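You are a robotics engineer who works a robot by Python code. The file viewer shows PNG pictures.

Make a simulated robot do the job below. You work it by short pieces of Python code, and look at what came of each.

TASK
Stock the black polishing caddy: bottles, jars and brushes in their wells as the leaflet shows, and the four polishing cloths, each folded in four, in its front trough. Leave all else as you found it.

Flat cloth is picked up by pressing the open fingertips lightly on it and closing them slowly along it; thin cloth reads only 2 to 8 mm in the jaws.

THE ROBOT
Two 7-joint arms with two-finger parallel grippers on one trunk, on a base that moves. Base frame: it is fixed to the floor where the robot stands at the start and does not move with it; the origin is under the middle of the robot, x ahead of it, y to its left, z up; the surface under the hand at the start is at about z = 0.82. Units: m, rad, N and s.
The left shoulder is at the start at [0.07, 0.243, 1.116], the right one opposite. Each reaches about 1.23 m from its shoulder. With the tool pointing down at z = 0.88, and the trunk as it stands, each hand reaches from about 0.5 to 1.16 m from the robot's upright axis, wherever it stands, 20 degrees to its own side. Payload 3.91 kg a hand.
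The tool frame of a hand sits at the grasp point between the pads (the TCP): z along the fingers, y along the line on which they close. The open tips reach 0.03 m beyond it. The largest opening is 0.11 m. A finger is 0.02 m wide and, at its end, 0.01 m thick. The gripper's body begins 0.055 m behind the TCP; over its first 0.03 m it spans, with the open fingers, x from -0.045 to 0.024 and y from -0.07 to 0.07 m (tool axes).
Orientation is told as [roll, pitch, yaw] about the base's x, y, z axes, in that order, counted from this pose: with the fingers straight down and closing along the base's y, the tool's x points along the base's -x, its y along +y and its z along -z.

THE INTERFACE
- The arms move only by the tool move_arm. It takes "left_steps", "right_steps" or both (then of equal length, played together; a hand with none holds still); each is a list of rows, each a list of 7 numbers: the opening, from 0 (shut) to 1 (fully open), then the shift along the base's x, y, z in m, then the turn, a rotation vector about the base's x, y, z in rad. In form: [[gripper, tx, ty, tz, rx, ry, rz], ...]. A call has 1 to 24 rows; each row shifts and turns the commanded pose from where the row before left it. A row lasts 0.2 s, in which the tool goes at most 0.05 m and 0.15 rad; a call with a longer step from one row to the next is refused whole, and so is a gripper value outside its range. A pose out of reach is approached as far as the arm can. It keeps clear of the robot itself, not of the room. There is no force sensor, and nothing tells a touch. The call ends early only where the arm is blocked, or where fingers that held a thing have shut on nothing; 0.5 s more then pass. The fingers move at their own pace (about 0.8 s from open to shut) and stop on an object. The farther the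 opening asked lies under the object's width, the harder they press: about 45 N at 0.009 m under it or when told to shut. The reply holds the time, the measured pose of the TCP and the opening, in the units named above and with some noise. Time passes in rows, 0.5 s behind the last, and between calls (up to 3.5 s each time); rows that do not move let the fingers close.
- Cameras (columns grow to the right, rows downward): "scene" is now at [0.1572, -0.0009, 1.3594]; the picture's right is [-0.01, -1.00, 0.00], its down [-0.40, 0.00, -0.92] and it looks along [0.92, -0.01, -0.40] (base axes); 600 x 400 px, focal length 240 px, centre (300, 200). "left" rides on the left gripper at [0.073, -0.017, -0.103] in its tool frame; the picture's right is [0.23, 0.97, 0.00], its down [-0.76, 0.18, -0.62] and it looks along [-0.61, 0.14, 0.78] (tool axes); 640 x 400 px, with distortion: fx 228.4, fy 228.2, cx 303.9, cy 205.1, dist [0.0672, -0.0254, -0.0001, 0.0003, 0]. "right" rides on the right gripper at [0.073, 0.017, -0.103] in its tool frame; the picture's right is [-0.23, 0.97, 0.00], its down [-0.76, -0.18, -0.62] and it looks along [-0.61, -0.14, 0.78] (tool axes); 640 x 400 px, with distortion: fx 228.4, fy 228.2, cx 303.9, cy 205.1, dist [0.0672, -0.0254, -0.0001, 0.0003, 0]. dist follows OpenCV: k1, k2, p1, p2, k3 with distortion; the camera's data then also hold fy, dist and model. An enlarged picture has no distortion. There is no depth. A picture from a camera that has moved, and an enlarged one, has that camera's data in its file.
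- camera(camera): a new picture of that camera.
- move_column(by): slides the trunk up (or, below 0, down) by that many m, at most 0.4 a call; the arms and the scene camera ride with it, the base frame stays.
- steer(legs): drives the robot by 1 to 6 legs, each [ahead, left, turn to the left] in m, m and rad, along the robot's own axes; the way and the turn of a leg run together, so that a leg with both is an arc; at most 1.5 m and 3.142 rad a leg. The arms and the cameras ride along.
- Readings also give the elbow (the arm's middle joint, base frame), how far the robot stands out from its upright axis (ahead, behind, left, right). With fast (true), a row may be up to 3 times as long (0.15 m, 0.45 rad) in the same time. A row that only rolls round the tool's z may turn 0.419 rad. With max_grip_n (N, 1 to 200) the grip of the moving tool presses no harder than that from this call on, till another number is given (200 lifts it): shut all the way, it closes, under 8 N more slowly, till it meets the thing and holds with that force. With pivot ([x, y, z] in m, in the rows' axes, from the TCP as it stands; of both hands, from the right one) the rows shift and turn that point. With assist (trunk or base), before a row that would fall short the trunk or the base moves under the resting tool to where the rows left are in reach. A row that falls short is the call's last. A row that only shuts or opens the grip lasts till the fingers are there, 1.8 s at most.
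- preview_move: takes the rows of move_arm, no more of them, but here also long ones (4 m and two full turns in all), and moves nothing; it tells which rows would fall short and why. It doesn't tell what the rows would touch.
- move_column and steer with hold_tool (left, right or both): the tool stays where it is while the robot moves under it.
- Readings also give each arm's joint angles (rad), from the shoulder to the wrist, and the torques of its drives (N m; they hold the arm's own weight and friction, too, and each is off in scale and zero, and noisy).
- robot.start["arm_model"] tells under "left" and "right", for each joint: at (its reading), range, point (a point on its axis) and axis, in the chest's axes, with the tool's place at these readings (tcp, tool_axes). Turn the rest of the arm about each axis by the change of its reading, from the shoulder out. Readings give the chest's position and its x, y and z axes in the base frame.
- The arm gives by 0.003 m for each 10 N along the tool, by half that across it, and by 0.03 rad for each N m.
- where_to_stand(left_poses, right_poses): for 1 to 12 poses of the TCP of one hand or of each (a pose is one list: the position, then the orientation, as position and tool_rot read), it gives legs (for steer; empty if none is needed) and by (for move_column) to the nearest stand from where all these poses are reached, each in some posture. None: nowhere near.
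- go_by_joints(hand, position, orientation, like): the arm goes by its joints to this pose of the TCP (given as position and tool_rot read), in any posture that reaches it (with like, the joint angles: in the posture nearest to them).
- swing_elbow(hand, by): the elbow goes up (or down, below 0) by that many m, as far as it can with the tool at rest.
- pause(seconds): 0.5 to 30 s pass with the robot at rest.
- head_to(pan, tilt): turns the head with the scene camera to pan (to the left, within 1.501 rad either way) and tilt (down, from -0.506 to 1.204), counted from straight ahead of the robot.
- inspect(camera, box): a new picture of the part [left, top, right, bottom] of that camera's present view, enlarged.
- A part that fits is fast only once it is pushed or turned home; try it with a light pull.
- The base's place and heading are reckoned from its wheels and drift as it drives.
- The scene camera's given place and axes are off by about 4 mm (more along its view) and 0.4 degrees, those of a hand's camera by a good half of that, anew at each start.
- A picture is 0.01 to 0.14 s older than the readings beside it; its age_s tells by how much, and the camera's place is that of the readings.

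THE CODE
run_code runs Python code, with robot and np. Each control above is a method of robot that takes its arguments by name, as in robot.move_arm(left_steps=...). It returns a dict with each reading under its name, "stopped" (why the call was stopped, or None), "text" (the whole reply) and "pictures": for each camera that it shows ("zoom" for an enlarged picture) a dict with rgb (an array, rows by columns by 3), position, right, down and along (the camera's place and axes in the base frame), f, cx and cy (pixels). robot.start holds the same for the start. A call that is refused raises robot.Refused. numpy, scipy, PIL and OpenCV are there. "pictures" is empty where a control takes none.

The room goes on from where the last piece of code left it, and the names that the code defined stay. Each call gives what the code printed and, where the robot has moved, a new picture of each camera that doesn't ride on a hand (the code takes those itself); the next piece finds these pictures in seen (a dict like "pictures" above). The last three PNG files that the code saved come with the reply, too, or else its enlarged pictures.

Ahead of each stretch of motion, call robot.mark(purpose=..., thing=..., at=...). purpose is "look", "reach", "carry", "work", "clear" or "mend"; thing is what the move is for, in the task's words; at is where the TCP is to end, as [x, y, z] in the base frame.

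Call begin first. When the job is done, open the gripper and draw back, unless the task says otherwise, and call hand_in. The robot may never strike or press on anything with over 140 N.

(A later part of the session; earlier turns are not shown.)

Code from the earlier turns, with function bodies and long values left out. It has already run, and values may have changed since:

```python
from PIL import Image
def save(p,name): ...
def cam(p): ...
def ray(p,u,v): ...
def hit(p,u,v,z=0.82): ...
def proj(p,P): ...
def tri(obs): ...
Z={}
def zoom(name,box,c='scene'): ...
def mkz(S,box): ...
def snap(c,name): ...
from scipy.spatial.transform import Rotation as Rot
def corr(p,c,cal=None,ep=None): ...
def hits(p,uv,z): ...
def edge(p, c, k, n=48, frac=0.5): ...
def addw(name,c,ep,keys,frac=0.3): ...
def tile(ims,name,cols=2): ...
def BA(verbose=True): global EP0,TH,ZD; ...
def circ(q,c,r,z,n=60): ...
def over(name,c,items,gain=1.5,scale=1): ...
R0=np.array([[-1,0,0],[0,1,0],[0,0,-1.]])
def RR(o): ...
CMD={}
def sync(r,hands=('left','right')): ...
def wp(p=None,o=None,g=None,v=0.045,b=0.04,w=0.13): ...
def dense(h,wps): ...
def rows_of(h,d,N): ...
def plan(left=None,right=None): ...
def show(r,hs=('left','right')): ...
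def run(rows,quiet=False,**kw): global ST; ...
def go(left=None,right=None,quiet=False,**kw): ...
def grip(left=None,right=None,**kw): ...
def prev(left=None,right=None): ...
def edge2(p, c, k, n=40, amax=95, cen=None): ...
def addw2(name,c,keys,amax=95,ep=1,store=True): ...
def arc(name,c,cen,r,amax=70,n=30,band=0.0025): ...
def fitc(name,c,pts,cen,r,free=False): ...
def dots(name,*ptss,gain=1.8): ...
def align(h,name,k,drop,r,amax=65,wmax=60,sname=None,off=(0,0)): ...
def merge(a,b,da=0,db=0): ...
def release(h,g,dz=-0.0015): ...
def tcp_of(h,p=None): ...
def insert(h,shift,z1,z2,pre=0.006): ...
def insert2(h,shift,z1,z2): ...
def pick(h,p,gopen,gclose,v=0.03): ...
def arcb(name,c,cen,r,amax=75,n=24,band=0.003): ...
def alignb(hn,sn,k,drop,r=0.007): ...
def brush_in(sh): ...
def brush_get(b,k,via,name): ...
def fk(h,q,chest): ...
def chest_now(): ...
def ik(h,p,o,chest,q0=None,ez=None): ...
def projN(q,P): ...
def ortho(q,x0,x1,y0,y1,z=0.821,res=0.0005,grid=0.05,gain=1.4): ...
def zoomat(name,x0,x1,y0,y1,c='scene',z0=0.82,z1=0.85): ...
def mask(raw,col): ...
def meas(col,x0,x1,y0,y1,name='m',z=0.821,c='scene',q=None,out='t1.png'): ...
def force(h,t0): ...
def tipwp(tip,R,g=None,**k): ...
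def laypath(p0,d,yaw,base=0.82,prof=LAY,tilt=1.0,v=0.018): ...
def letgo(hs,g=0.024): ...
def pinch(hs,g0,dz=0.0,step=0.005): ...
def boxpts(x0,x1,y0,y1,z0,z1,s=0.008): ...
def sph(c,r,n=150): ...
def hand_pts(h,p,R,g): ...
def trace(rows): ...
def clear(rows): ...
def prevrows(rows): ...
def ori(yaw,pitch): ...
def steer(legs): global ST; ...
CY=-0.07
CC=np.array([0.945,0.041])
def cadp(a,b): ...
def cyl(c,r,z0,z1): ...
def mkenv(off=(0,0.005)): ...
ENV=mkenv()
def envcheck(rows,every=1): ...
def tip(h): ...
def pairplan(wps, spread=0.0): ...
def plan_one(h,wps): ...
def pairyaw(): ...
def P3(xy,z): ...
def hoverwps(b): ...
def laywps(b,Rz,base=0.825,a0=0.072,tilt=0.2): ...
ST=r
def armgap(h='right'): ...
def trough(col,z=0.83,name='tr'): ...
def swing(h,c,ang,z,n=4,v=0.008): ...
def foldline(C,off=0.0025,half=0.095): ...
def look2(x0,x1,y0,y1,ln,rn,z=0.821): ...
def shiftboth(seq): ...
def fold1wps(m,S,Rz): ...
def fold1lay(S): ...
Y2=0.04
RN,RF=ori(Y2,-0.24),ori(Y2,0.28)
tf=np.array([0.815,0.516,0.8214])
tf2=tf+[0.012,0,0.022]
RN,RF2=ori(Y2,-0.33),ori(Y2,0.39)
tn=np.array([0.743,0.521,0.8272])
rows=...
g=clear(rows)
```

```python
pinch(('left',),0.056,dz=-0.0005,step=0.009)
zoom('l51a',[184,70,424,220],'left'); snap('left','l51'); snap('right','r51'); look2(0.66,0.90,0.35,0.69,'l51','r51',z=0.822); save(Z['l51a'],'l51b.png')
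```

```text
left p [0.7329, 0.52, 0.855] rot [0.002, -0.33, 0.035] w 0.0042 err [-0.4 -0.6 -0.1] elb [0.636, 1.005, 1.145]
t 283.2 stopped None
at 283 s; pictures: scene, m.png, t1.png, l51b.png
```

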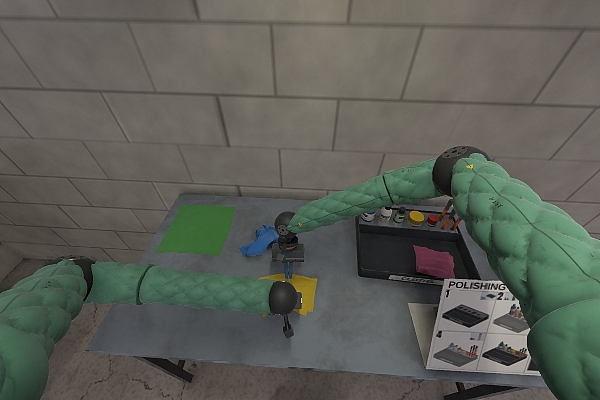

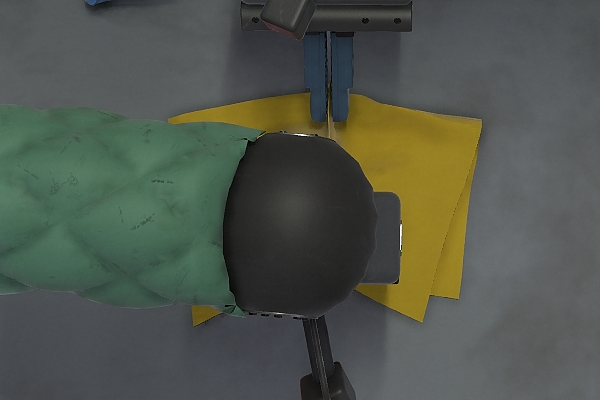

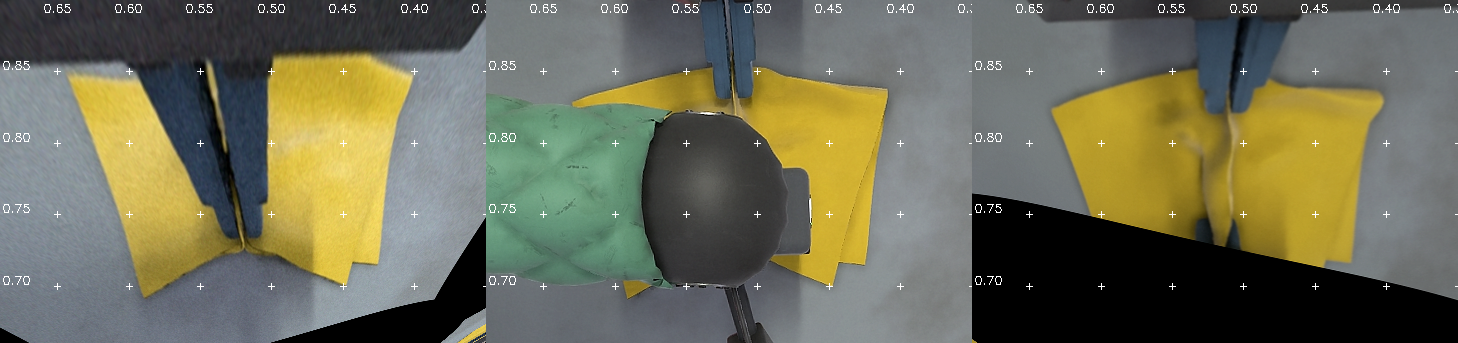

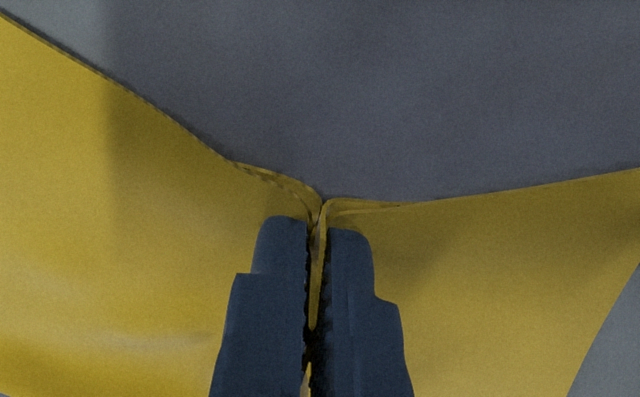

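```python
robot.mark(purpose='carry',thing='yellow cloth',at=[1.02,0.09,1.06])
tl,tr=tip('left'),tip('right'); u=(tr-tl)[:2]; u/=np.linalg.norm(u); print(tl,tr)
DM=0.036
go([tipwp([tl[0]-0.002*u[0],tl[1],0.995],CMD['left']['R'],v=0.022)],[tipwp([tr[0]+0.003*u[0],tr[1],0.995+DM],CMD['right']['R'],v=0.022)])
snap('left','l52'); snap('right','r52')
def hoverwps(b,a0=0.066,z=1.03):
    dpsi=(np.pi/2+CY-pairyaw()+np.pi)%(2*np.pi)-np.pi; Rz=RR([0,0,dpsi]); zm=z-(tip('right')[2]-tip('left')[2])/2
    return [(P3(cadp(0.0,b+0.10),zm+0.005),RR([0,0,dpsi*0.85]),0.033,0.08),(P3(cadp(a0,b),zm),Rz,0.028,0.02)],Rz
hw,Rz=hoverwps(0.105); rows=pairplan(hw); g=clear(rows); envcheck(rows); prevrows(rows)
```

```text
[0.743  0.521  0.8267] [0.83   0.516  0.8434]
left p [0.7329, 0.5199, 1.0238] rot [-0.004, -0.337, 0.037] w 0.0042 err [ 1.6 -0.7  0.4] elb [0.675, 1.017, 1.202]
right p [0.8418, 0.5153, 1.057] rot [-0.002, 0.393, 0.035] w 0.003 err [-2.6 -1.2 -1.7] elb [0.845, 0.069, 1.456]
t 285.7 stopped None
n 18 hand gap [0.056 0.056 0.056 0.056 0.056 0.056 0.056 0.056 0.056 0.056 0.056 0.056 0.056 0.056 0.056 0.056 0.056 0.056] lowest 0.9908
walls min 0.114 at row 15 last 0.119
items min 0.071 at row 17 last 0.071
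leaf min 0.19 at row 12 last 0.222
every row is in reach
at 287 s; pictures: scene, l52.png, r52.png
```

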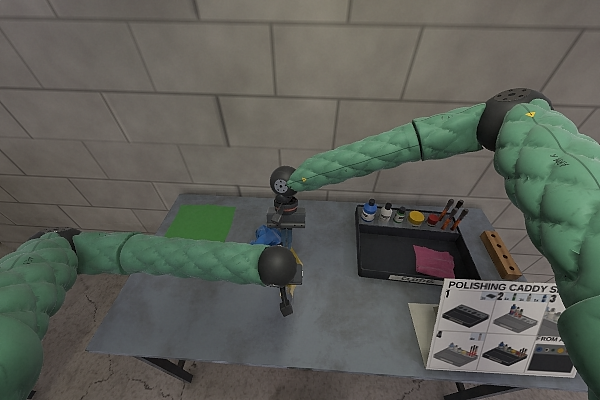

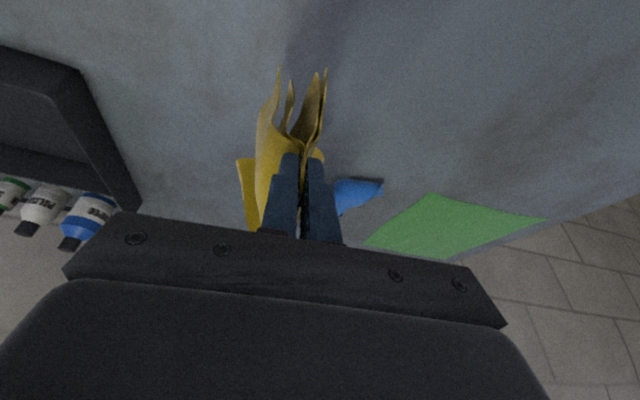

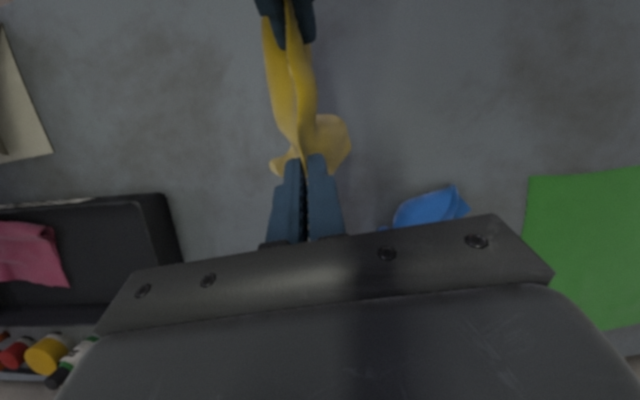

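```python
hw,Rz=hoverwps(0.105,a0=0.066); rows=pairplan(hw,spread=-0.005); run(rows)
snap('left','l53'); snap('right','r53'); zoom('s53',[335,170,465,257])
```

```text
left p [1.0213, 0.1912, 1.0219] rot [-0.005, -0.332, -1.541] w 0.0042 err [ 0.3 -3.3 -1.4] elb [0.84, 0.724, 1.291]
right p [1.0151, 0.0827, 1.0545] rot [-0.004, 0.396, -1.546] w 0.003 err [-0.3 -3.4 -2.3] elb [0.635, -0.232, 1.471]
t 291.4 stopped None
at 292 s; pictures: scene, l53.png, r53.png, s53.png
```

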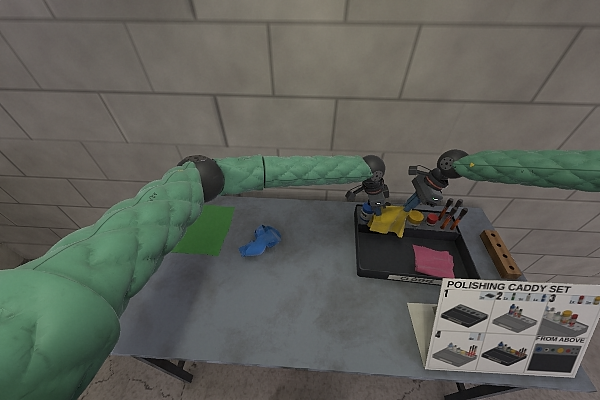

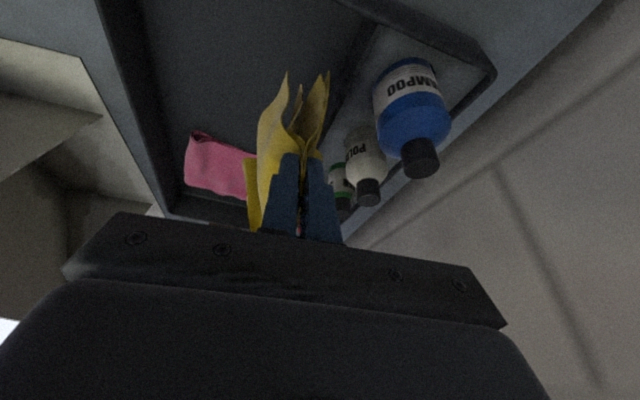

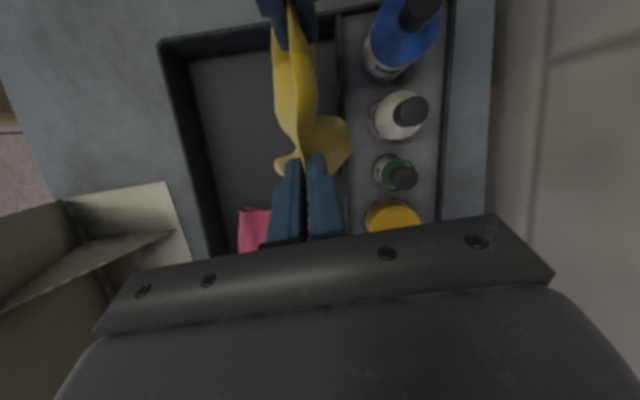

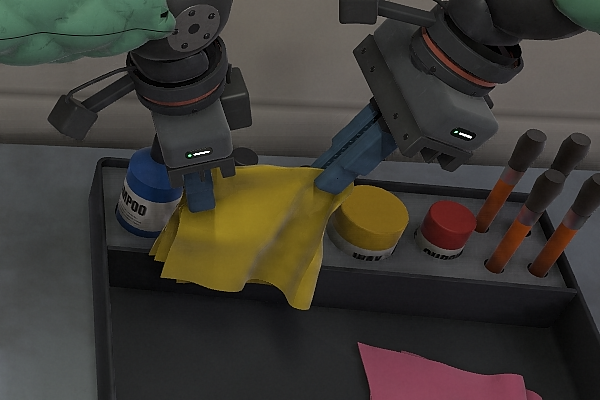

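```python
def layrows(DM,a0=0.073,base=0.825,tilt=0.12,untilt=(0,0),travel=0.138,db=0.0):
    ea=np.array([np.cos(CY),np.sin(CY),0]); eb=np.array([-np.sin(CY),np.cos(CY),0]); ax=-eb
    prof=[(0,0.138,0,0),(0.008,0.118,0,0.05),(0.045,0.097,0.15,0.4),(0.088,0.062,0.5,0.8),(travel-0.012,0.026,0.85,1.2),(travel,0.012,1.0,1.57)]
    T={h:tip(h) for h in CMD}; B={h:(T[h][:2]-CC)@eb[:2]+db for h in T}; W_={'left':[],'right':[]}
    for s,H,th,ph in prof:
        for h,u in zip(('left','right'),untilt):
            d=DM if h=='left' else 0; d=d if DM>=0 else (0 if h=='left' else -DM)
            p=P3(cadp(a0-s+d*np.sin(ph),B[h]),base+max(H-d*np.cos(ph),0.012))
            R=Rot.from_rotvec(ax*th*tilt)*Rot.from_rotvec(ea*u)*CMD[h]['R']; W_[h].append((p-0.03*(R.as_matrix()@R0[:,2]),R))
    # common timing, smooth curve
    from scipy.interpolate import PchipInterpolator
    from scipy.spatial.transform import Slerp
    Pr=np.array([CMD['right']['p']]+[w[0] for w in W_['right']]); seg=np.linalg.norm(np.diff(Pr,axis=0),axis=1); seg[0]*=0.7; t=np.r_[0,np.cumsum(seg)]
    N=int(np.ceil(t[-1]/0.016))+1; w=np.ones(N); w[0]=w[-1]=0.5; ts=np.clip(np.cumsum(w)/w.sum()*t[-1],0,t[-1]); out={}
    for h in W_:
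        f=PchipInterpolator(t,np.array([CMD[h]['p']]+[w[0] for w in W_[h]])); sl=Slerp(t,Rot.concatenate([CMD[h]['R']]+[w[1] for w in W_[h]]))
        p0,R_=CMD[h]['p'],CMD[h]['R']; out[h]=[]
        for x in ts:
            p,R=f(x),sl(x); out[h].append([CMD[h]['g']]+list(map(float,p-p0))+list(map(float,(R*R_.inv()).as_rotvec()))); p0,R_=p,R
    return out
def endgap(rows):
    st=trace(rows)[-1]; q,e,pts=ik('right',st['right'][0],st['right'][1],chest_now()); return ENV['leaf'].query(np.linspace(pts[3],pts[5]+[0.006,0,0],30))[0].min()
rows=layrows(DM,untilt=(0,-0.17)); g=clear(rows); envcheck(rows); prevrows(rows); eg=endgap(rows); print(eg, Rot.as_euler(trace(rows)[-1]['right'][1],'xyz'))
```

```text
n 16 hand gap [0.046 0.037 0.029 0.026 0.025 0.024 0.024 0.022 0.021 0.02  0.018 0.017 0.016 0.014 0.011 0.009] lowest 0.8324
walls min 0.017 at row 15 last 0.017
items min 0.019 at row 4 last 0.102
leaf min 0.091 at row 15 last 0.091
every row is in reach
0.09835906467229466 [ 0.1058  0.2084 -1.5254]
at 292 s; pictures: scene
```

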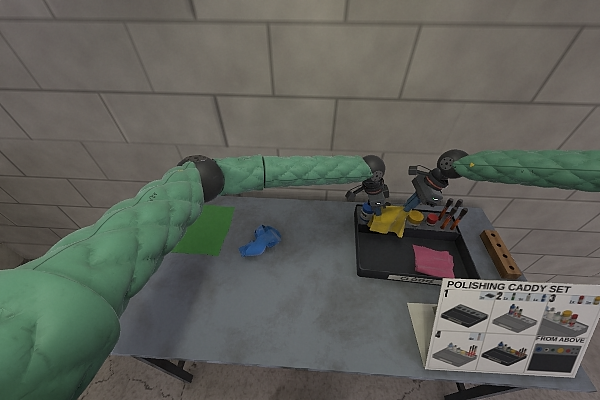

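```python
import inspect as _i
def layrows(DM,a0=0.073,base=0.825,tilt=0.12,untilt=(0,0),travel=0.138,db=0.0):
    from scipy.interpolate import PchipInterpolator
    from scipy.spatial.transform import Slerp
    ea=np.array([np.cos(CY),np.sin(CY),0]); eb=np.array([-np.sin(CY),np.cos(CY),0]); ax=-eb
    prof=[(0,0.138,0,0,1),(0.008,0.118,0,0.05,1),(0.045,0.097,0.15,0.4,1),(0.088,0.062,0.5,0.8,0.75),(travel-0.012,0.026,0.85,1.2,0.45),(travel,0.012,1.0,1.57,0.35)]
    T={h:tip(h) for h in CMD}; B={h:(T[h][:2]-CC)@eb[:2]+db for h in T}; W_={'left':[],'right':[]}
    for s,H,th,ph,k in prof:
        for h,u in zip(('left','right'),untilt):
            d=max(DM,0) if h=='left' else max(-DM,0)
            p=P3(cadp(a0-s+d*np.sin(ph),B[h]),base+max(H-d*np.cos(ph),0.012))
            R=Rot.from_rotvec(ax*th*tilt)*Rot.from_rotvec(ea*u*k)*CMD[h]['R']; W_[h].append((p-0.03*(R.as_matrix()@R0[:,2]),R))
    Pr=np.array([CMD['right']['p']]+[w[0] for w in W_['right']]); seg=np.linalg.norm(np.diff(Pr,axis=0),axis=1); seg[0]*=0.7; t=np.r_[0,np.cumsum(seg)]
    N=int(np.ceil(t[-1]/0.015))+1; w=np.ones(N); w[0]=w[-1]=0.5; ts=np.clip(np.cumsum(w)/w.sum()*t[-1],0,t[-1]); out={}
    for h in W_:
        f=PchipInterpolator(t,np.array([CMD[h]['p']]+[w[0] for w in W_[h]])); sl=Slerp(t,Rot.concatenate([CMD[h]['R']]+[w[1] for w in W_[h]]))
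        p0,R_=CMD[h]['p'],CMD[h]['R']; out[h]=[]
        for x in ts:
            p,R=f(x),sl(x); out[h].append([CMD[h]['g']]+list(map(float,p-p0))+list(map(float,(R*R_.inv()).as_rotvec()))); p0,R_=p,R
    return out
rows=layrows(DM,untilt=(0,-0.17)); g=clear(rows); envcheck(rows); eg=endgap(rows); print(eg)
assert g>0.017 and eg>0.07
robot.mark(purpose='carry',thing='yellow cloth',at=[0.885,0.09,0.866])
run({h:v[:5] for h,v in rows.items()}); zoom('s54a',[335,185,465,272])
run({h:v[5:] for h,v in rows.items()}); print(armgap())
snap('left','l54'); snap('right','r54'); zoom('s54',[335,195,465,282])
```

```text
n 17 hand gap [0.047 0.038 0.03  0.026 0.025 0.025 0.024 0.023 0.024 0.024 0.024 0.025 0.027 0.028 0.029 0.028 0.027] lowest 0.8324
walls min 0.017 at row 16 last 0.017
items min 0.02 at row 4 last 0.102
leaf min 0.086 at row 16 last 0.086
0.09427977765049537
left p [1.022, 0.191, 0.9333] rot [-0.004, -0.33, -1.543] w 0.0042 err [ 0.2 -3.4 -2. ] elb [0.823, 0.705, 1.247]
right p [1.0136, 0.0877, 0.9698] rot [-0.017, 0.223, -1.548] w 0.003 err [-1.1 -3.3 -2.4] elb [0.674, -0.202, 1.442]
t 293.9 stopped None
left p [0.9225, 0.1966, 0.8652] rot [0.136, -0.346, -1.597] w 0.0047 err [-0.4 -4.8  0.1] elb [0.8, 0.733, 1.2031]
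right p [0.8832, 0.0961, 0.8676] rot [0.134, 0.328, -1.51] w 0.0034 err [ 1.8 -1.1  2.3] elb [0.604, -0.245, 1.383]
t 297.4 stopped None
0.08666038424117269
at 298 s; pictures: scene, l54.png, r54.png, s54.png
```

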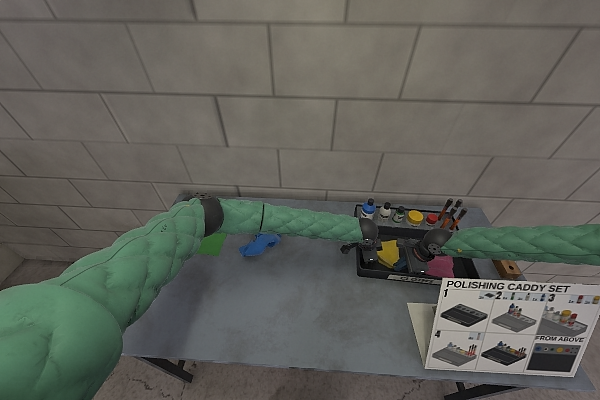

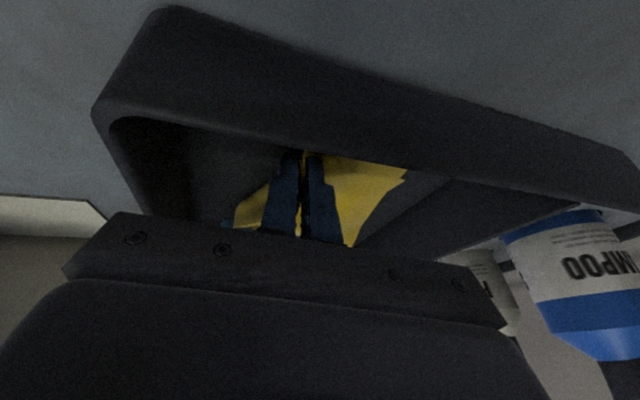

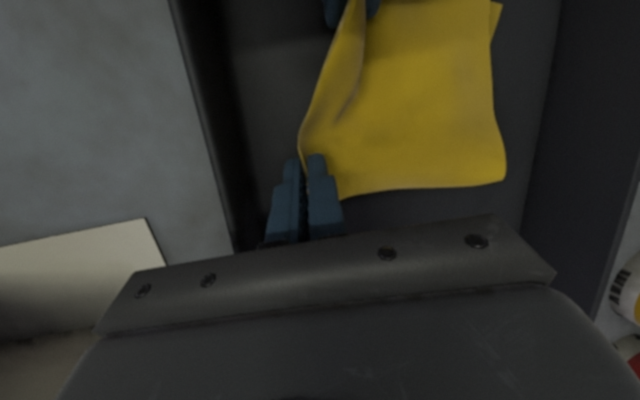

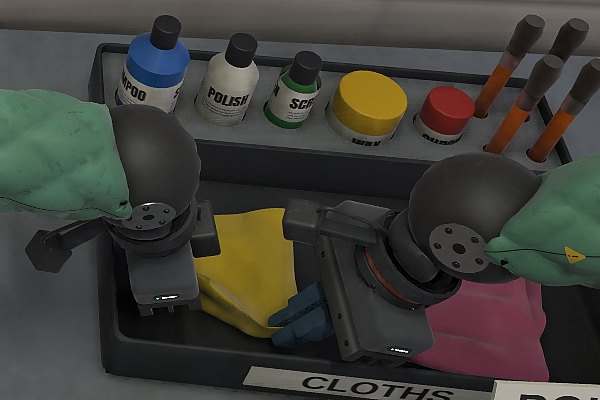

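```python
robot.mark(purpose='clear',thing='yellow cloth',at=[0.85,0.33,1.05])
def release2(DM,endL,endR):
    ea=np.array([np.cos(CY),np.sin(CY),0])
    run({'left':[[0.022/0.11,0,0,0.002,0,0,0],[0.022/0.11,0,0,0.001,0,0,0],[0.022/0.11,0,0,0.001,0,0,0]],'right':[[0.018/0.11,0,0,0.002,0,0,0],[0.018/0.11,0,0,0.001,0,0,0],[0.018/0.11,0,0,0.001,0,0,0]]},quiet=True)
    pl,pr=CMD['left']['p'],CMD['right']['p']; d=max(DM,0)
    a=plan(left=[wp(pl-ea*(d+0.002)+[0,0,0.02],v=0.012,b=0.008),wp(pl-ea*(d+0.008)+[0,0.004,0.07],v=0.018,b=0.02)]+endL)
    b=plan(right=[wp(pr+[-0.002,-0.003,0.022],v=0.007,b=0.005),wp(pr+[-0.005,-0.005,0.07],v=0.018,b=0.02)]+endR)
    rows=merge(a,b); g=clear(rows); envcheck(rows); assert g>0.015; run(rows)
release2(DM,[wp([0.88,0.32,1.04],b=0.06),wp([0.85,0.60,1.05],[0,0,-np.pi/2],0.045)],[wp([0.90,0.10,1.06],[0,0.0,-np.pi/2],0.045)])
snap('right','r55'); trough('yel')
Image.fromarray(ortho(corr(Z['r55'],'right'),0.82,1.07,-0.17,0.25,z=0.83)[0]).save('t2.png')
```

```text
n 17 hand gap [0.028 0.03  0.032 0.034 0.036 0.038 0.041 0.055 0.073 0.098 0.13  0.168 0.206 0.245 0.284 0.322 0.341] lowest 0.8378
walls min 0.007 at row 3 last 0.152
items min 0.107 at row 0 last 0.178
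leaf min 0.073 at row 6 last 0.11
left p [0.8499, 0.6001, 1.0492] rot [-0.005, -0.002, -1.572] w 0.0435 err [-0.1  0.1 -0.8] elb [0.712, 1.067, 1.38]
right p [0.8985, 0.0995, 1.06] rot [-0.002, 0.0, -1.571] w 0.0452 err [-1.5 -0.5  0. ] elb [0.608, -0.25, 1.478]
t 304.0 stopped None
yel corners NR FR FL NL [[0.8825, 0.0745], [1.02, 0.0645], [1.0115, 0.209], [0.89, 0.2055]] centroid [0.9471 0.1361] area 0.0183 rect [149. 146.] 0.5
at 304 s; pictures: scene, tr.png, t1.png, t2.png
```

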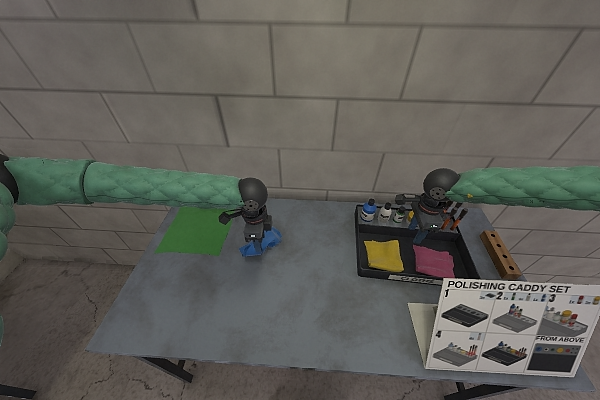

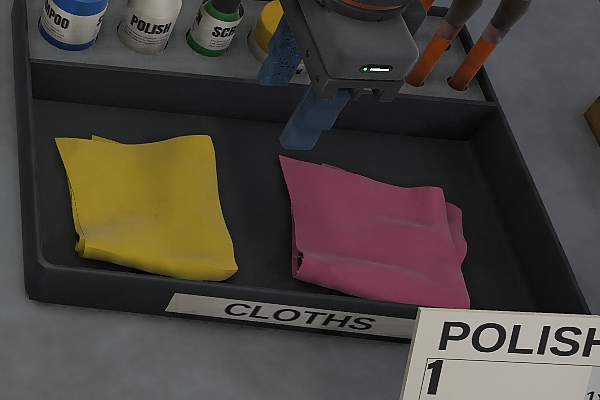

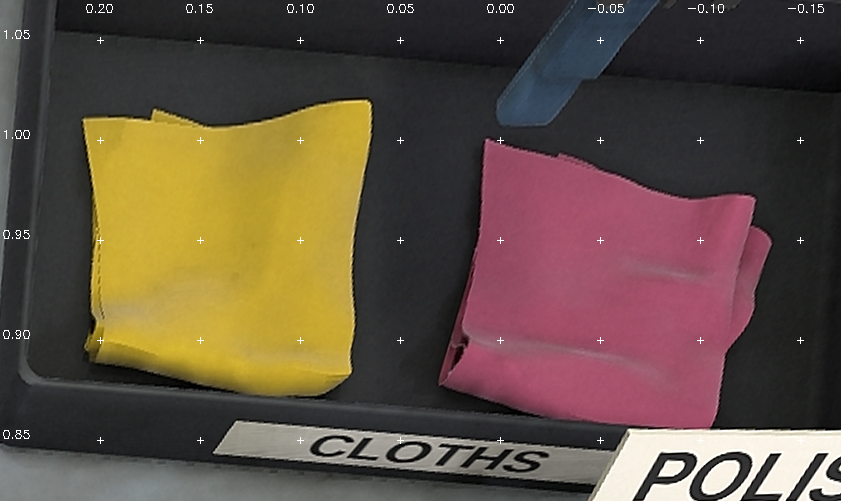

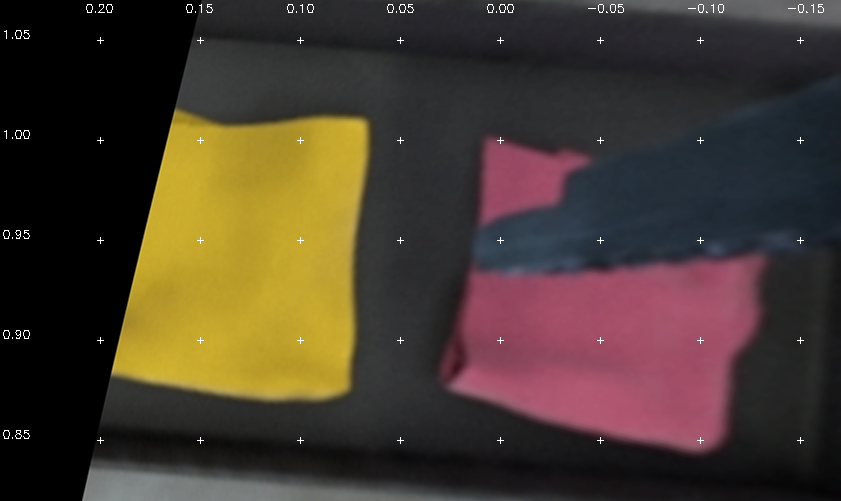

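```python
d=np.array([0,-0.15,0])
prev(right=[wp([0.9,0.4,1.06]),wp(np.array([1.05,0.836,0.96])+d,[0,0,-1.59]),wp(np.array([1.05,0.836,0.848])+d)],left=[wp(np.array([1.05,1.03,0.96])+d,[0,0,-1.59]),wp(np.array([1.05,1.03,0.848])+d)])
robot.mark(purpose='reach',thing='green cloth',at=[0.9,0.25,1.06])
steer([[0,0.15,0]])
GR,_=meas('green',0.89,1.23,0.77,1.11,out='t3.png')
q=zoomat('cadz',0.8,1.2,-0.22,0.3,z1=0.9); Image.fromarray(ortho(q,0.8,1.2,-0.22,0.3,z=0.878,res=0.0007,gain=2.2)[0]).save('t1.png'); Image.open('t3.png').save('t2.png')
```

```text
left every row is in reach
right every row is in reach
None [0.2558, 0.6052, -0.011] [0.71, 0.27, 0.7, 0.8]
left p [0.8511, 0.7503, 1.0498] rot [-0.003, 0.0, -1.571] w 0.0435 err [0. 0. 0.] elb [0.713, 1.219, 1.38]
right p [0.9006, 0.25, 1.0589] rot [-0.002, 0.002, -1.569] w 0.0452 err [0. 0. 0.] elb [0.611, -0.098, 1.478]
t 305.7 stopped None
green corners NR FR FL NL [[0.9175, 0.802], [1.182, 0.9175], [1.174, 1.0645], [0.9175, 1.071]] centroid [1.0253 0.9617] area 0.0454 rect [270. 273.] 90.0
at 306 s; pictures: scene, cadz.png, t1.png, t2.png
```

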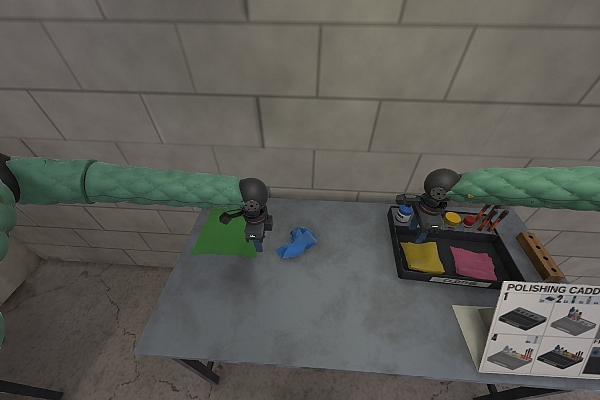

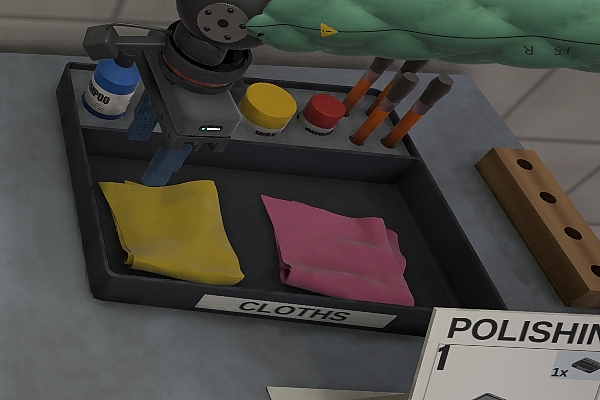

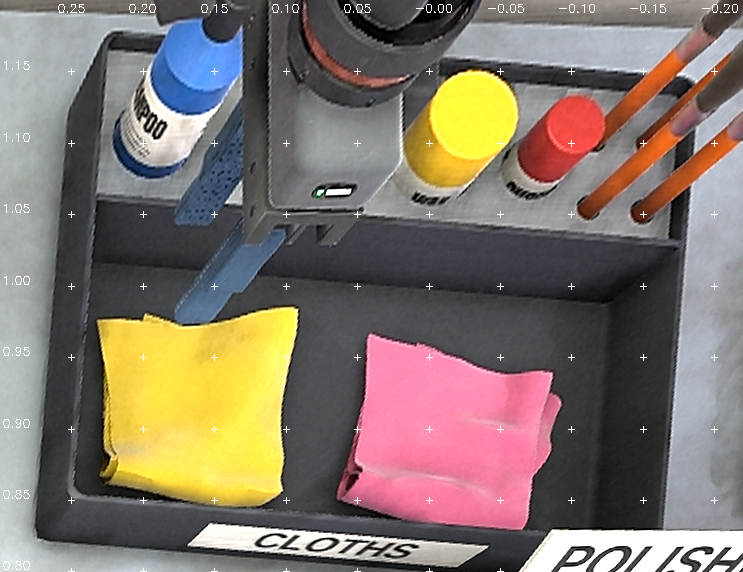

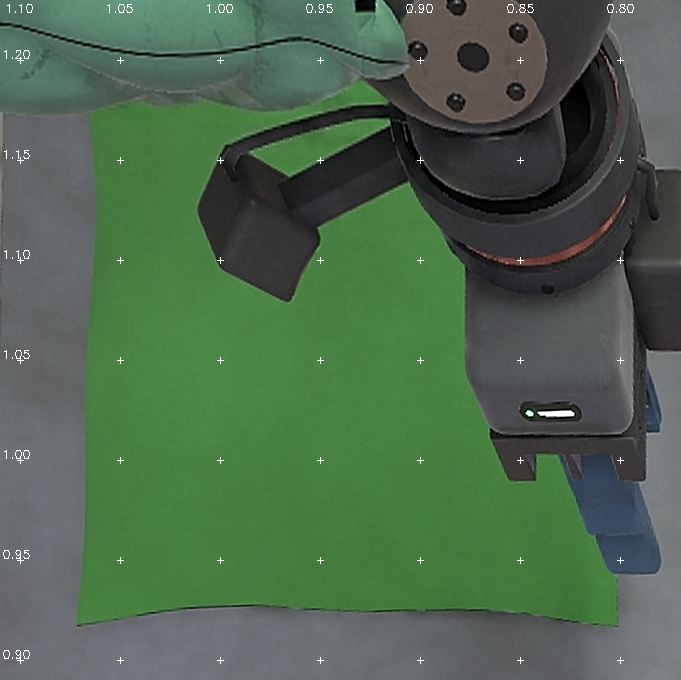

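```python
GR=np.array([[0.9175,0.802],[1.1905,0.7975],[1.191,1.0655],[0.9175,1.071]])
def grab1(C,name,off=-0.0045,viaR=[],viaL=[]):
    pL,pR,YA=foldline(C,off); print(pL,pR,YA)
    L=viaL+[wp(P3(pL,0.96),[0,0,YA],0.045,b=0.06),wp(P3(pL,0.862),v=0.03)]
    Rr=viaR+[wp(P3(pR,0.96),[0,0,YA],0.045,b=0.06),wp(P3(pR,0.862),v=0.03)]
    rows=plan(L,Rr); 
    if clear(rows)<0.025: rows=merge(plan(left=L),plan(right=Rr)); assert clear(rows)>0.022
    envcheck(rows); prevrows(rows)
    robot.mark(purpose='reach',thing=name,at=[float(pR[0]),float(pR[1]),0.848])
    run(rows)
    for h in ('left','right'): CMD[h]['p']=CMD[h]['p']+0.8*(np.array(ST[h+'_position'])-CMD[h]['p'])
    go([wp(P3(pL,0.8475),v=0.005)],[wp(P3(pR,0.8475),v=0.005)])
    robot.mark(purpose='work',thing=name+': first fold',at=[float(pR[0]),float(pR[1]),0.848])
    pinch(('left','right'),0.045,step=0.006)
grab1(GR,'green cloth',viaR=[wp([0.98,0.6,1.04],b=0.1)])
snap('left','l56'); snap('right','r56'); look2(0.89,1.23,0.77,1.11,'l56','r56')
```

```text
[1.0514 1.0291] [1.0479 0.8391] -1.5890925466233148
n 18 hand gap [0.331 0.31  0.289 0.268 0.248 0.228 0.208 0.188 0.169 0.149 0.13  0.111 0.087 0.055 0.035 0.03  0.03  0.03 ] lowest 0.832
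walls min 0.149 at row 0 last 0.547
items min 0.183 at row 0 last 0.57
leaf min 0.183 at row 0 last 0.741
every row is in reach
left p [1.0523, 1.032, 0.8618] rot [-0.004, -0.009, -1.59] w 0.0435 err [ 0.9  2.9 -0.2] elb [0.673, 1.241, 1.327]
right p [1.0489, 0.8421, 0.8629] rot [0.0, -0.004, -1.59] w 0.0452 err [1.  3.  0.9] elb [0.831, 0.443, 1.292]
t 310.3 stopped None
left p [1.0511, 1.0296, 0.8515] rot [0.002, -0.007, -1.588] w 0.0435 err [-0.3  0.5  4. ] elb [0.678, 1.236, 1.324]
right p [1.0479, 0.8407, 0.8515] rot [0.0, -0.004, -1.588] w 0.0452 err [0.  1.6 4. ] elb [0.827, 0.4471, 1.284]
t 311.6 stopped None
left p [1.0518, 1.0289, 0.8515] rot [0.004, -0.009, -1.588] w 0.0021 err [ 0.4 -0.2  4.1] elb [0.678, 1.236, 1.323]
right p [1.0476, 0.8408, 0.8516] rot [-0.003, -0.002, -1.59] w 0.0021 err [-0.3  1.7  4.2] elb [0.827, 0.448, 1.283]
t 314.4 stopped None
at 314 s; pictures: scene, r56.png, m.png, t1.png
```

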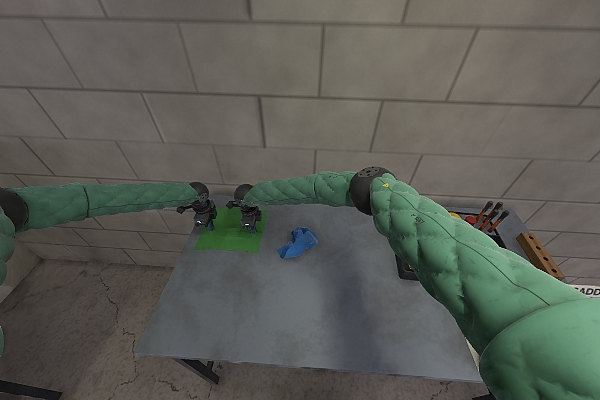

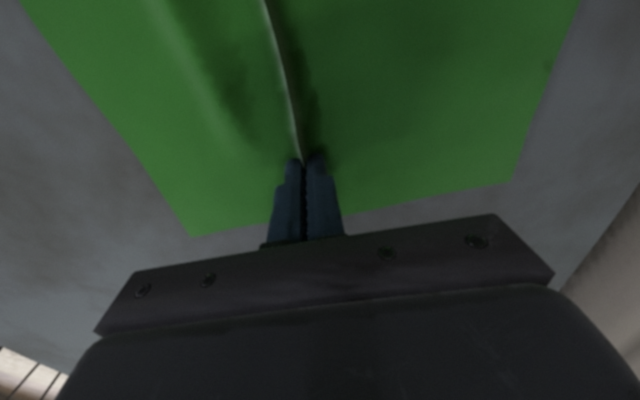

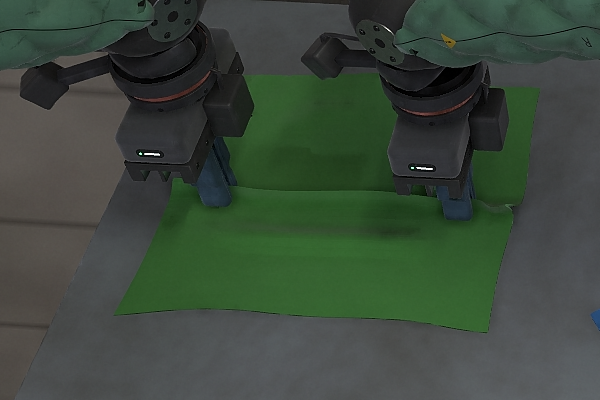

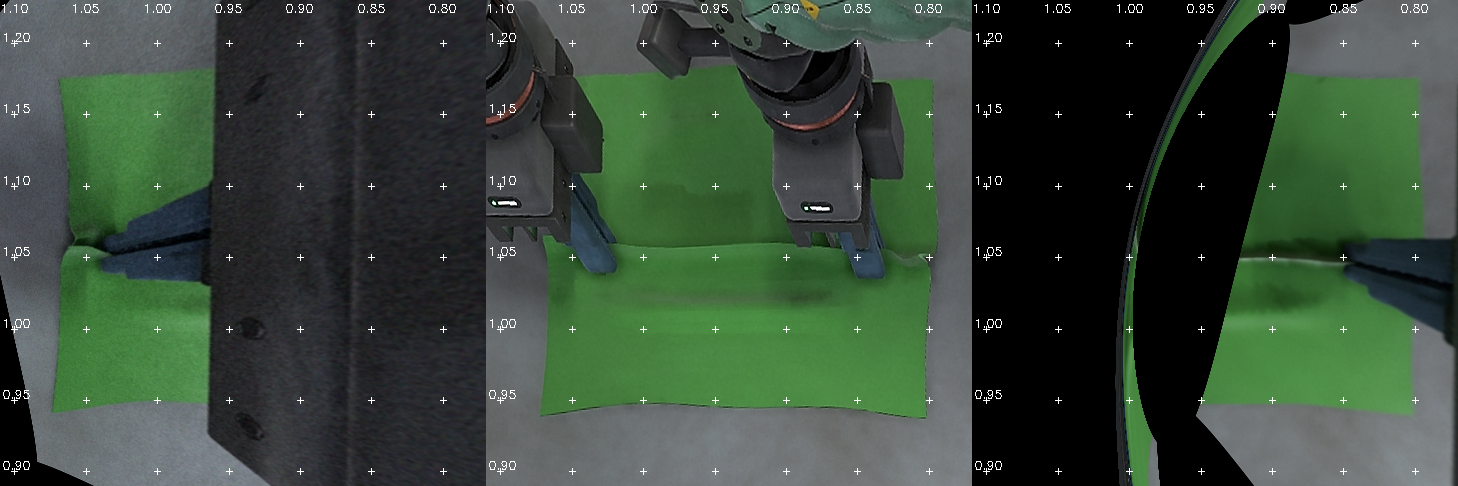

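```python
robot.mark(purpose='work',thing='green cloth: first fold',at=[0.815,0.505,0.858])
m=(tip('left')+tip('right'))/2
S=np.array([0.665,0.60]); Rz=RR([0,0,np.pi/2-pairyaw()])
w=[(m+[0,0,0.075],Rot.identity(),0.02,0.03),(m+[-0.01,-0.005,0.185],Rot.identity(),0.025,0.04),(P3([0.74,0.66],1.0),Rz,0.03,0.06),(P3(S+[-0.005,0],0.968),Rz,0.022,0.02)]
rows=pairplan(w); clear(rows); prevrows(rows); run(rows)
rows=pairplan(fold1lay(S)); prevrows(rows); run(rows)
snap('left','l57'); snap('right','r57'); look2(0.62,0.90,0.43,0.77,'l57','r57')
```

```text
n 27 hand gap [0.03 0.03 0.03 0.03 0.03 0.03 0.03 0.03 0.03 0.03 0.03 0.03 0.03 0.03 0.03 0.03 0.03 0.03 0.03 0.03 0.03 0.03 0.03 0.03 0.03 0.03 0.03] lowest 0.8273
every row is in reach
left p [0.6599, 0.6956, 0.9983] rot [-0.002, -0.007, -1.571] w 0.0021 err [-0.1  0.6  0.3] elb [0.719, 1.182, 1.296]
right p [0.6592, 0.5061, 0.998] rot [-0.002, 0.0, -1.572] w 0.0021 err [-0.8  1.1  0. ] elb [0.777, 0.071, 1.405]
t 322.5 stopped None
every row is in reach
left p [0.8156, 0.6953, 0.8574] rot [-0.449, -0.005, -1.571] w 0.0019 err [ 0.6  0.3 -0.6] elb [0.744, 1.123, 1.254]
right p [0.8142, 0.5061, 0.8576] rot [-0.447, -0.004, -1.569] w 0.0021 err [-0.8  1.1 -0.4] elb [0.784, 0.111, 1.325]
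t 326.9 stopped None
at 327 s; pictures: scene, r57.png, m.png, t1.png
```

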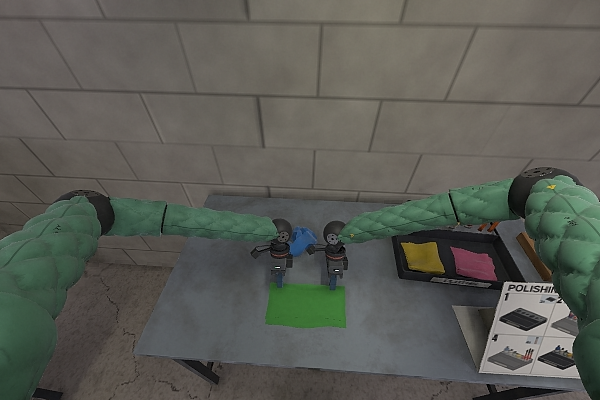

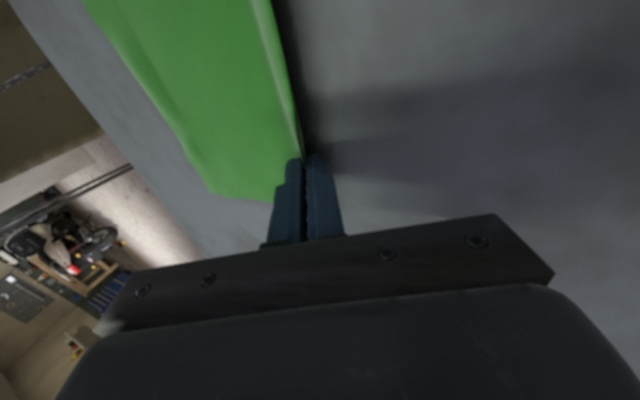

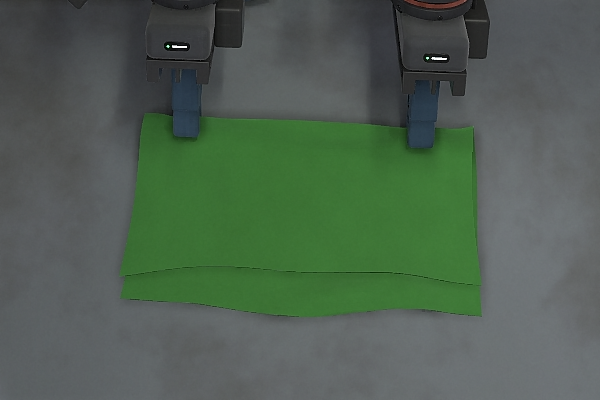

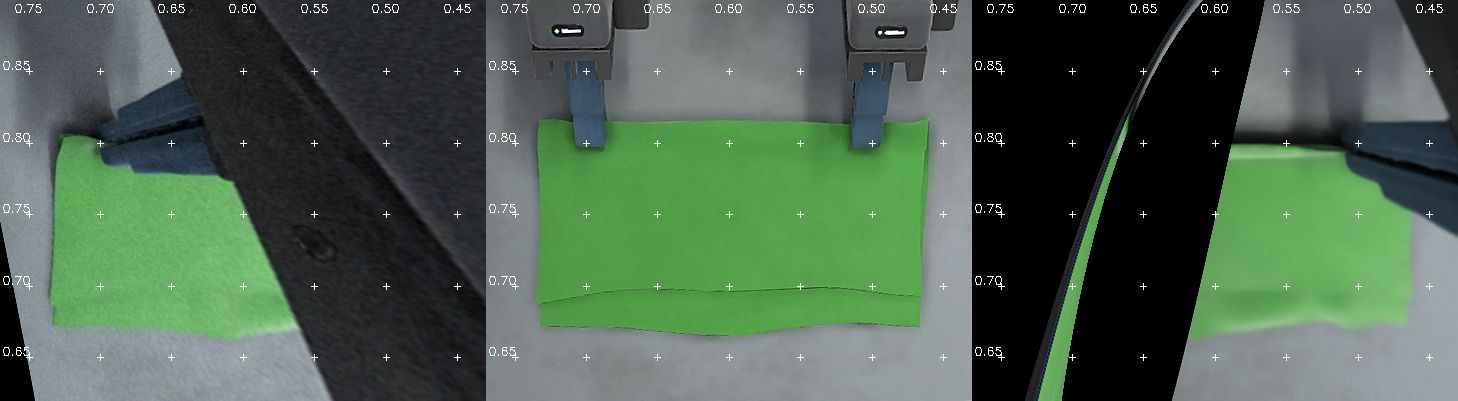

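```python
def tofold2(name,yc,xn,xf,Y2=0.0):
    robot.mark(purpose='clear',thing=name,at=[xf+0.03,yc-0.1,0.90])
    letgo(('left','right'))
    robot.mark(purpose='reach',thing=name+': both ends of the second fold line',at=[xf+0.008,yc,0.88])
    RN,RF=ori(Y2,-0.30),ori(Y2,0.28)
    pl,pr=CMD['left']['p'],CMD['right']['p']
    a=plan(left=[wp(pl+[0.018,0,0.045],v=0.02,b=0.02),tipwp([xn+0.01,yc+0.12,0.885],ori(-0.6,-0.2),0.055,b=0.04),tipwp([xn,yc,0.862],RN,0.056,v=0.03)])
    b=plan(right=[wp(pr+[0.018,0,0.045],v=0.02,b=0.02),tipwp([xf+0.015,yc-0.10,0.88],ori(-0.25,0.24),0.05,b=0.04),tipwp([xf,yc,0.85],RF,0.05,v=0.03)])
    rows=merge(a,b); g=clear(rows); envcheck(rows); prevrows(rows); assert g>0.018
    run(rows); return RN,RF
RN,RF=tofold2('green cloth',0.597,0.69,0.797)
snap('left','l58'); snap('right','r58'); look2(0.64,0.88,0.43,0.77,'l58','r58',z=0.822)
```

```text
n 18 hand gap [0.03  0.029 0.034 0.041 0.05  0.061 0.072 0.083 0.094 0.103 0.11  0.112 0.105 0.088 0.054 0.039 0.035 0.032] lowest 0.8338
walls min 0.186 at row 12 last 0.276
items min 0.307 at row 2 last 0.395
leaf min 0.341 at row 13 last 0.422
every row is in reach
left p [0.6808, 0.5979, 0.8895] rot [-0.002, -0.3, 0.002] w 0.0559 err [-0.3  0.9 -1.2] elb [0.651, 1.096, 1.108]
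right p [0.8046, 0.5987, 0.8783] rot [0.002, 0.276, 0.0] w 0.05 err [-0.7  1.7 -0.5] elb [0.814, 0.174, 1.331]
t 332.0 stopped None
at 332 s; pictures: scene, r58.png, m.png, t1.png
```

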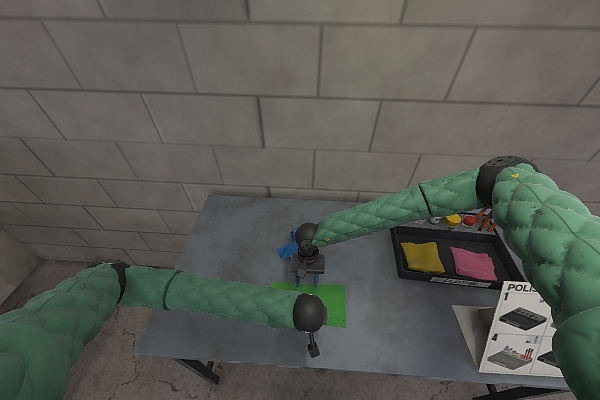

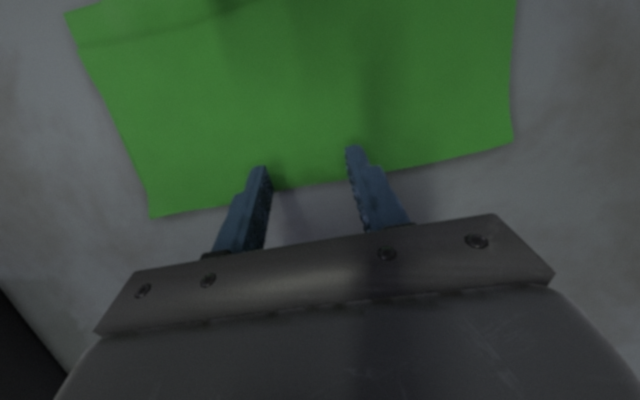

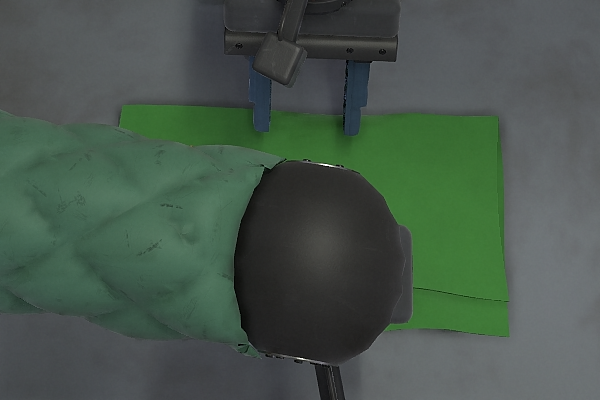

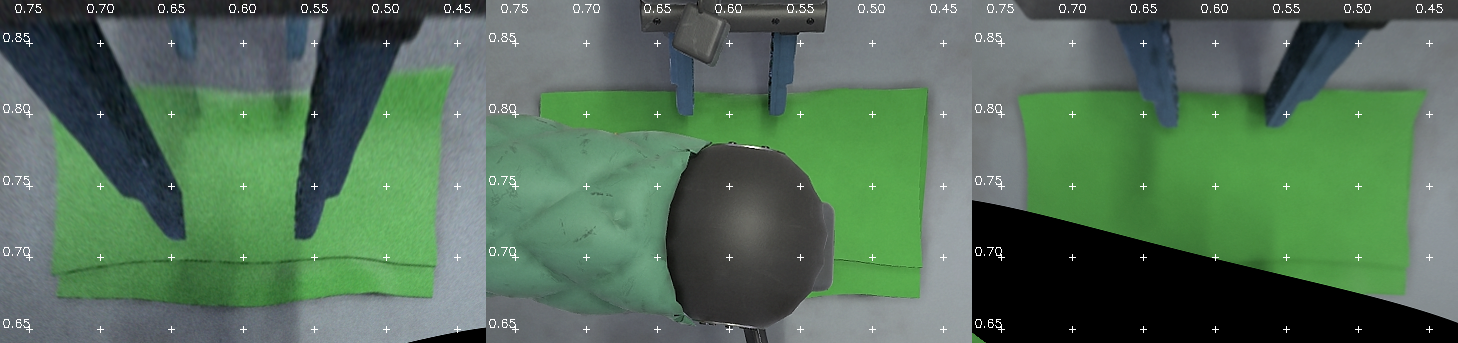

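```python
def pinchC(name,tf,lift=0.018):
    robot.mark(purpose='work',thing=name+': second fold',at=[float(tf[0])+0.008,float(tf[1]),0.85])
    CMD['right']['p']=CMD['right']['p']+0.7*(np.array(ST['right_position'])-CMD['right']['p'])
    go(right=[tipwp(tf+[0,0,0.014],RF,v=0.01,b=0),tipwp(tf,RF,v=0.005)])
    pinch(('right',),0.05,step=0.006); assert ST['right_grip_width']>0.001
    go(right=[tipwp(tf+[0.003,0,lift],RF,v=0.006)])
tf=np.array([0.7925,0.5975,0.8212]); pinchC('green cloth',tf)
snap('left','l59'); snap('right','r59'); zoom('l59a',[204,80,404,205],'left'); look2(0.64,0.88,0.43,0.77,'l59','r59',z=0.822); save(Z['l59a'],'l59b.png')
```

```text
right p [0.8002, 0.5978, 0.8535] rot [0.002, 0.274, 0.002] w 0.05 err [-0.6  0.3  3.5] elb [0.811, 0.179, 1.315]
t 333.4 stopped None
right p [0.8007, 0.5981, 0.8535] rot [0.003, 0.274, 0.0] w 0.0053 err [-0.1  0.6  3.5] elb [0.811, 0.179, 1.315]
t 341.0 stopped None
right p [0.8036, 0.5978, 0.868] rot [0.002, 0.276, 0.0] w 0.0047 err [-0.2  0.3 -0. ] elb [0.814, 0.177, 1.3259]
t 342.3 stopped None
at 342 s; pictures: scene, m.png, t1.png, l59b.png
```

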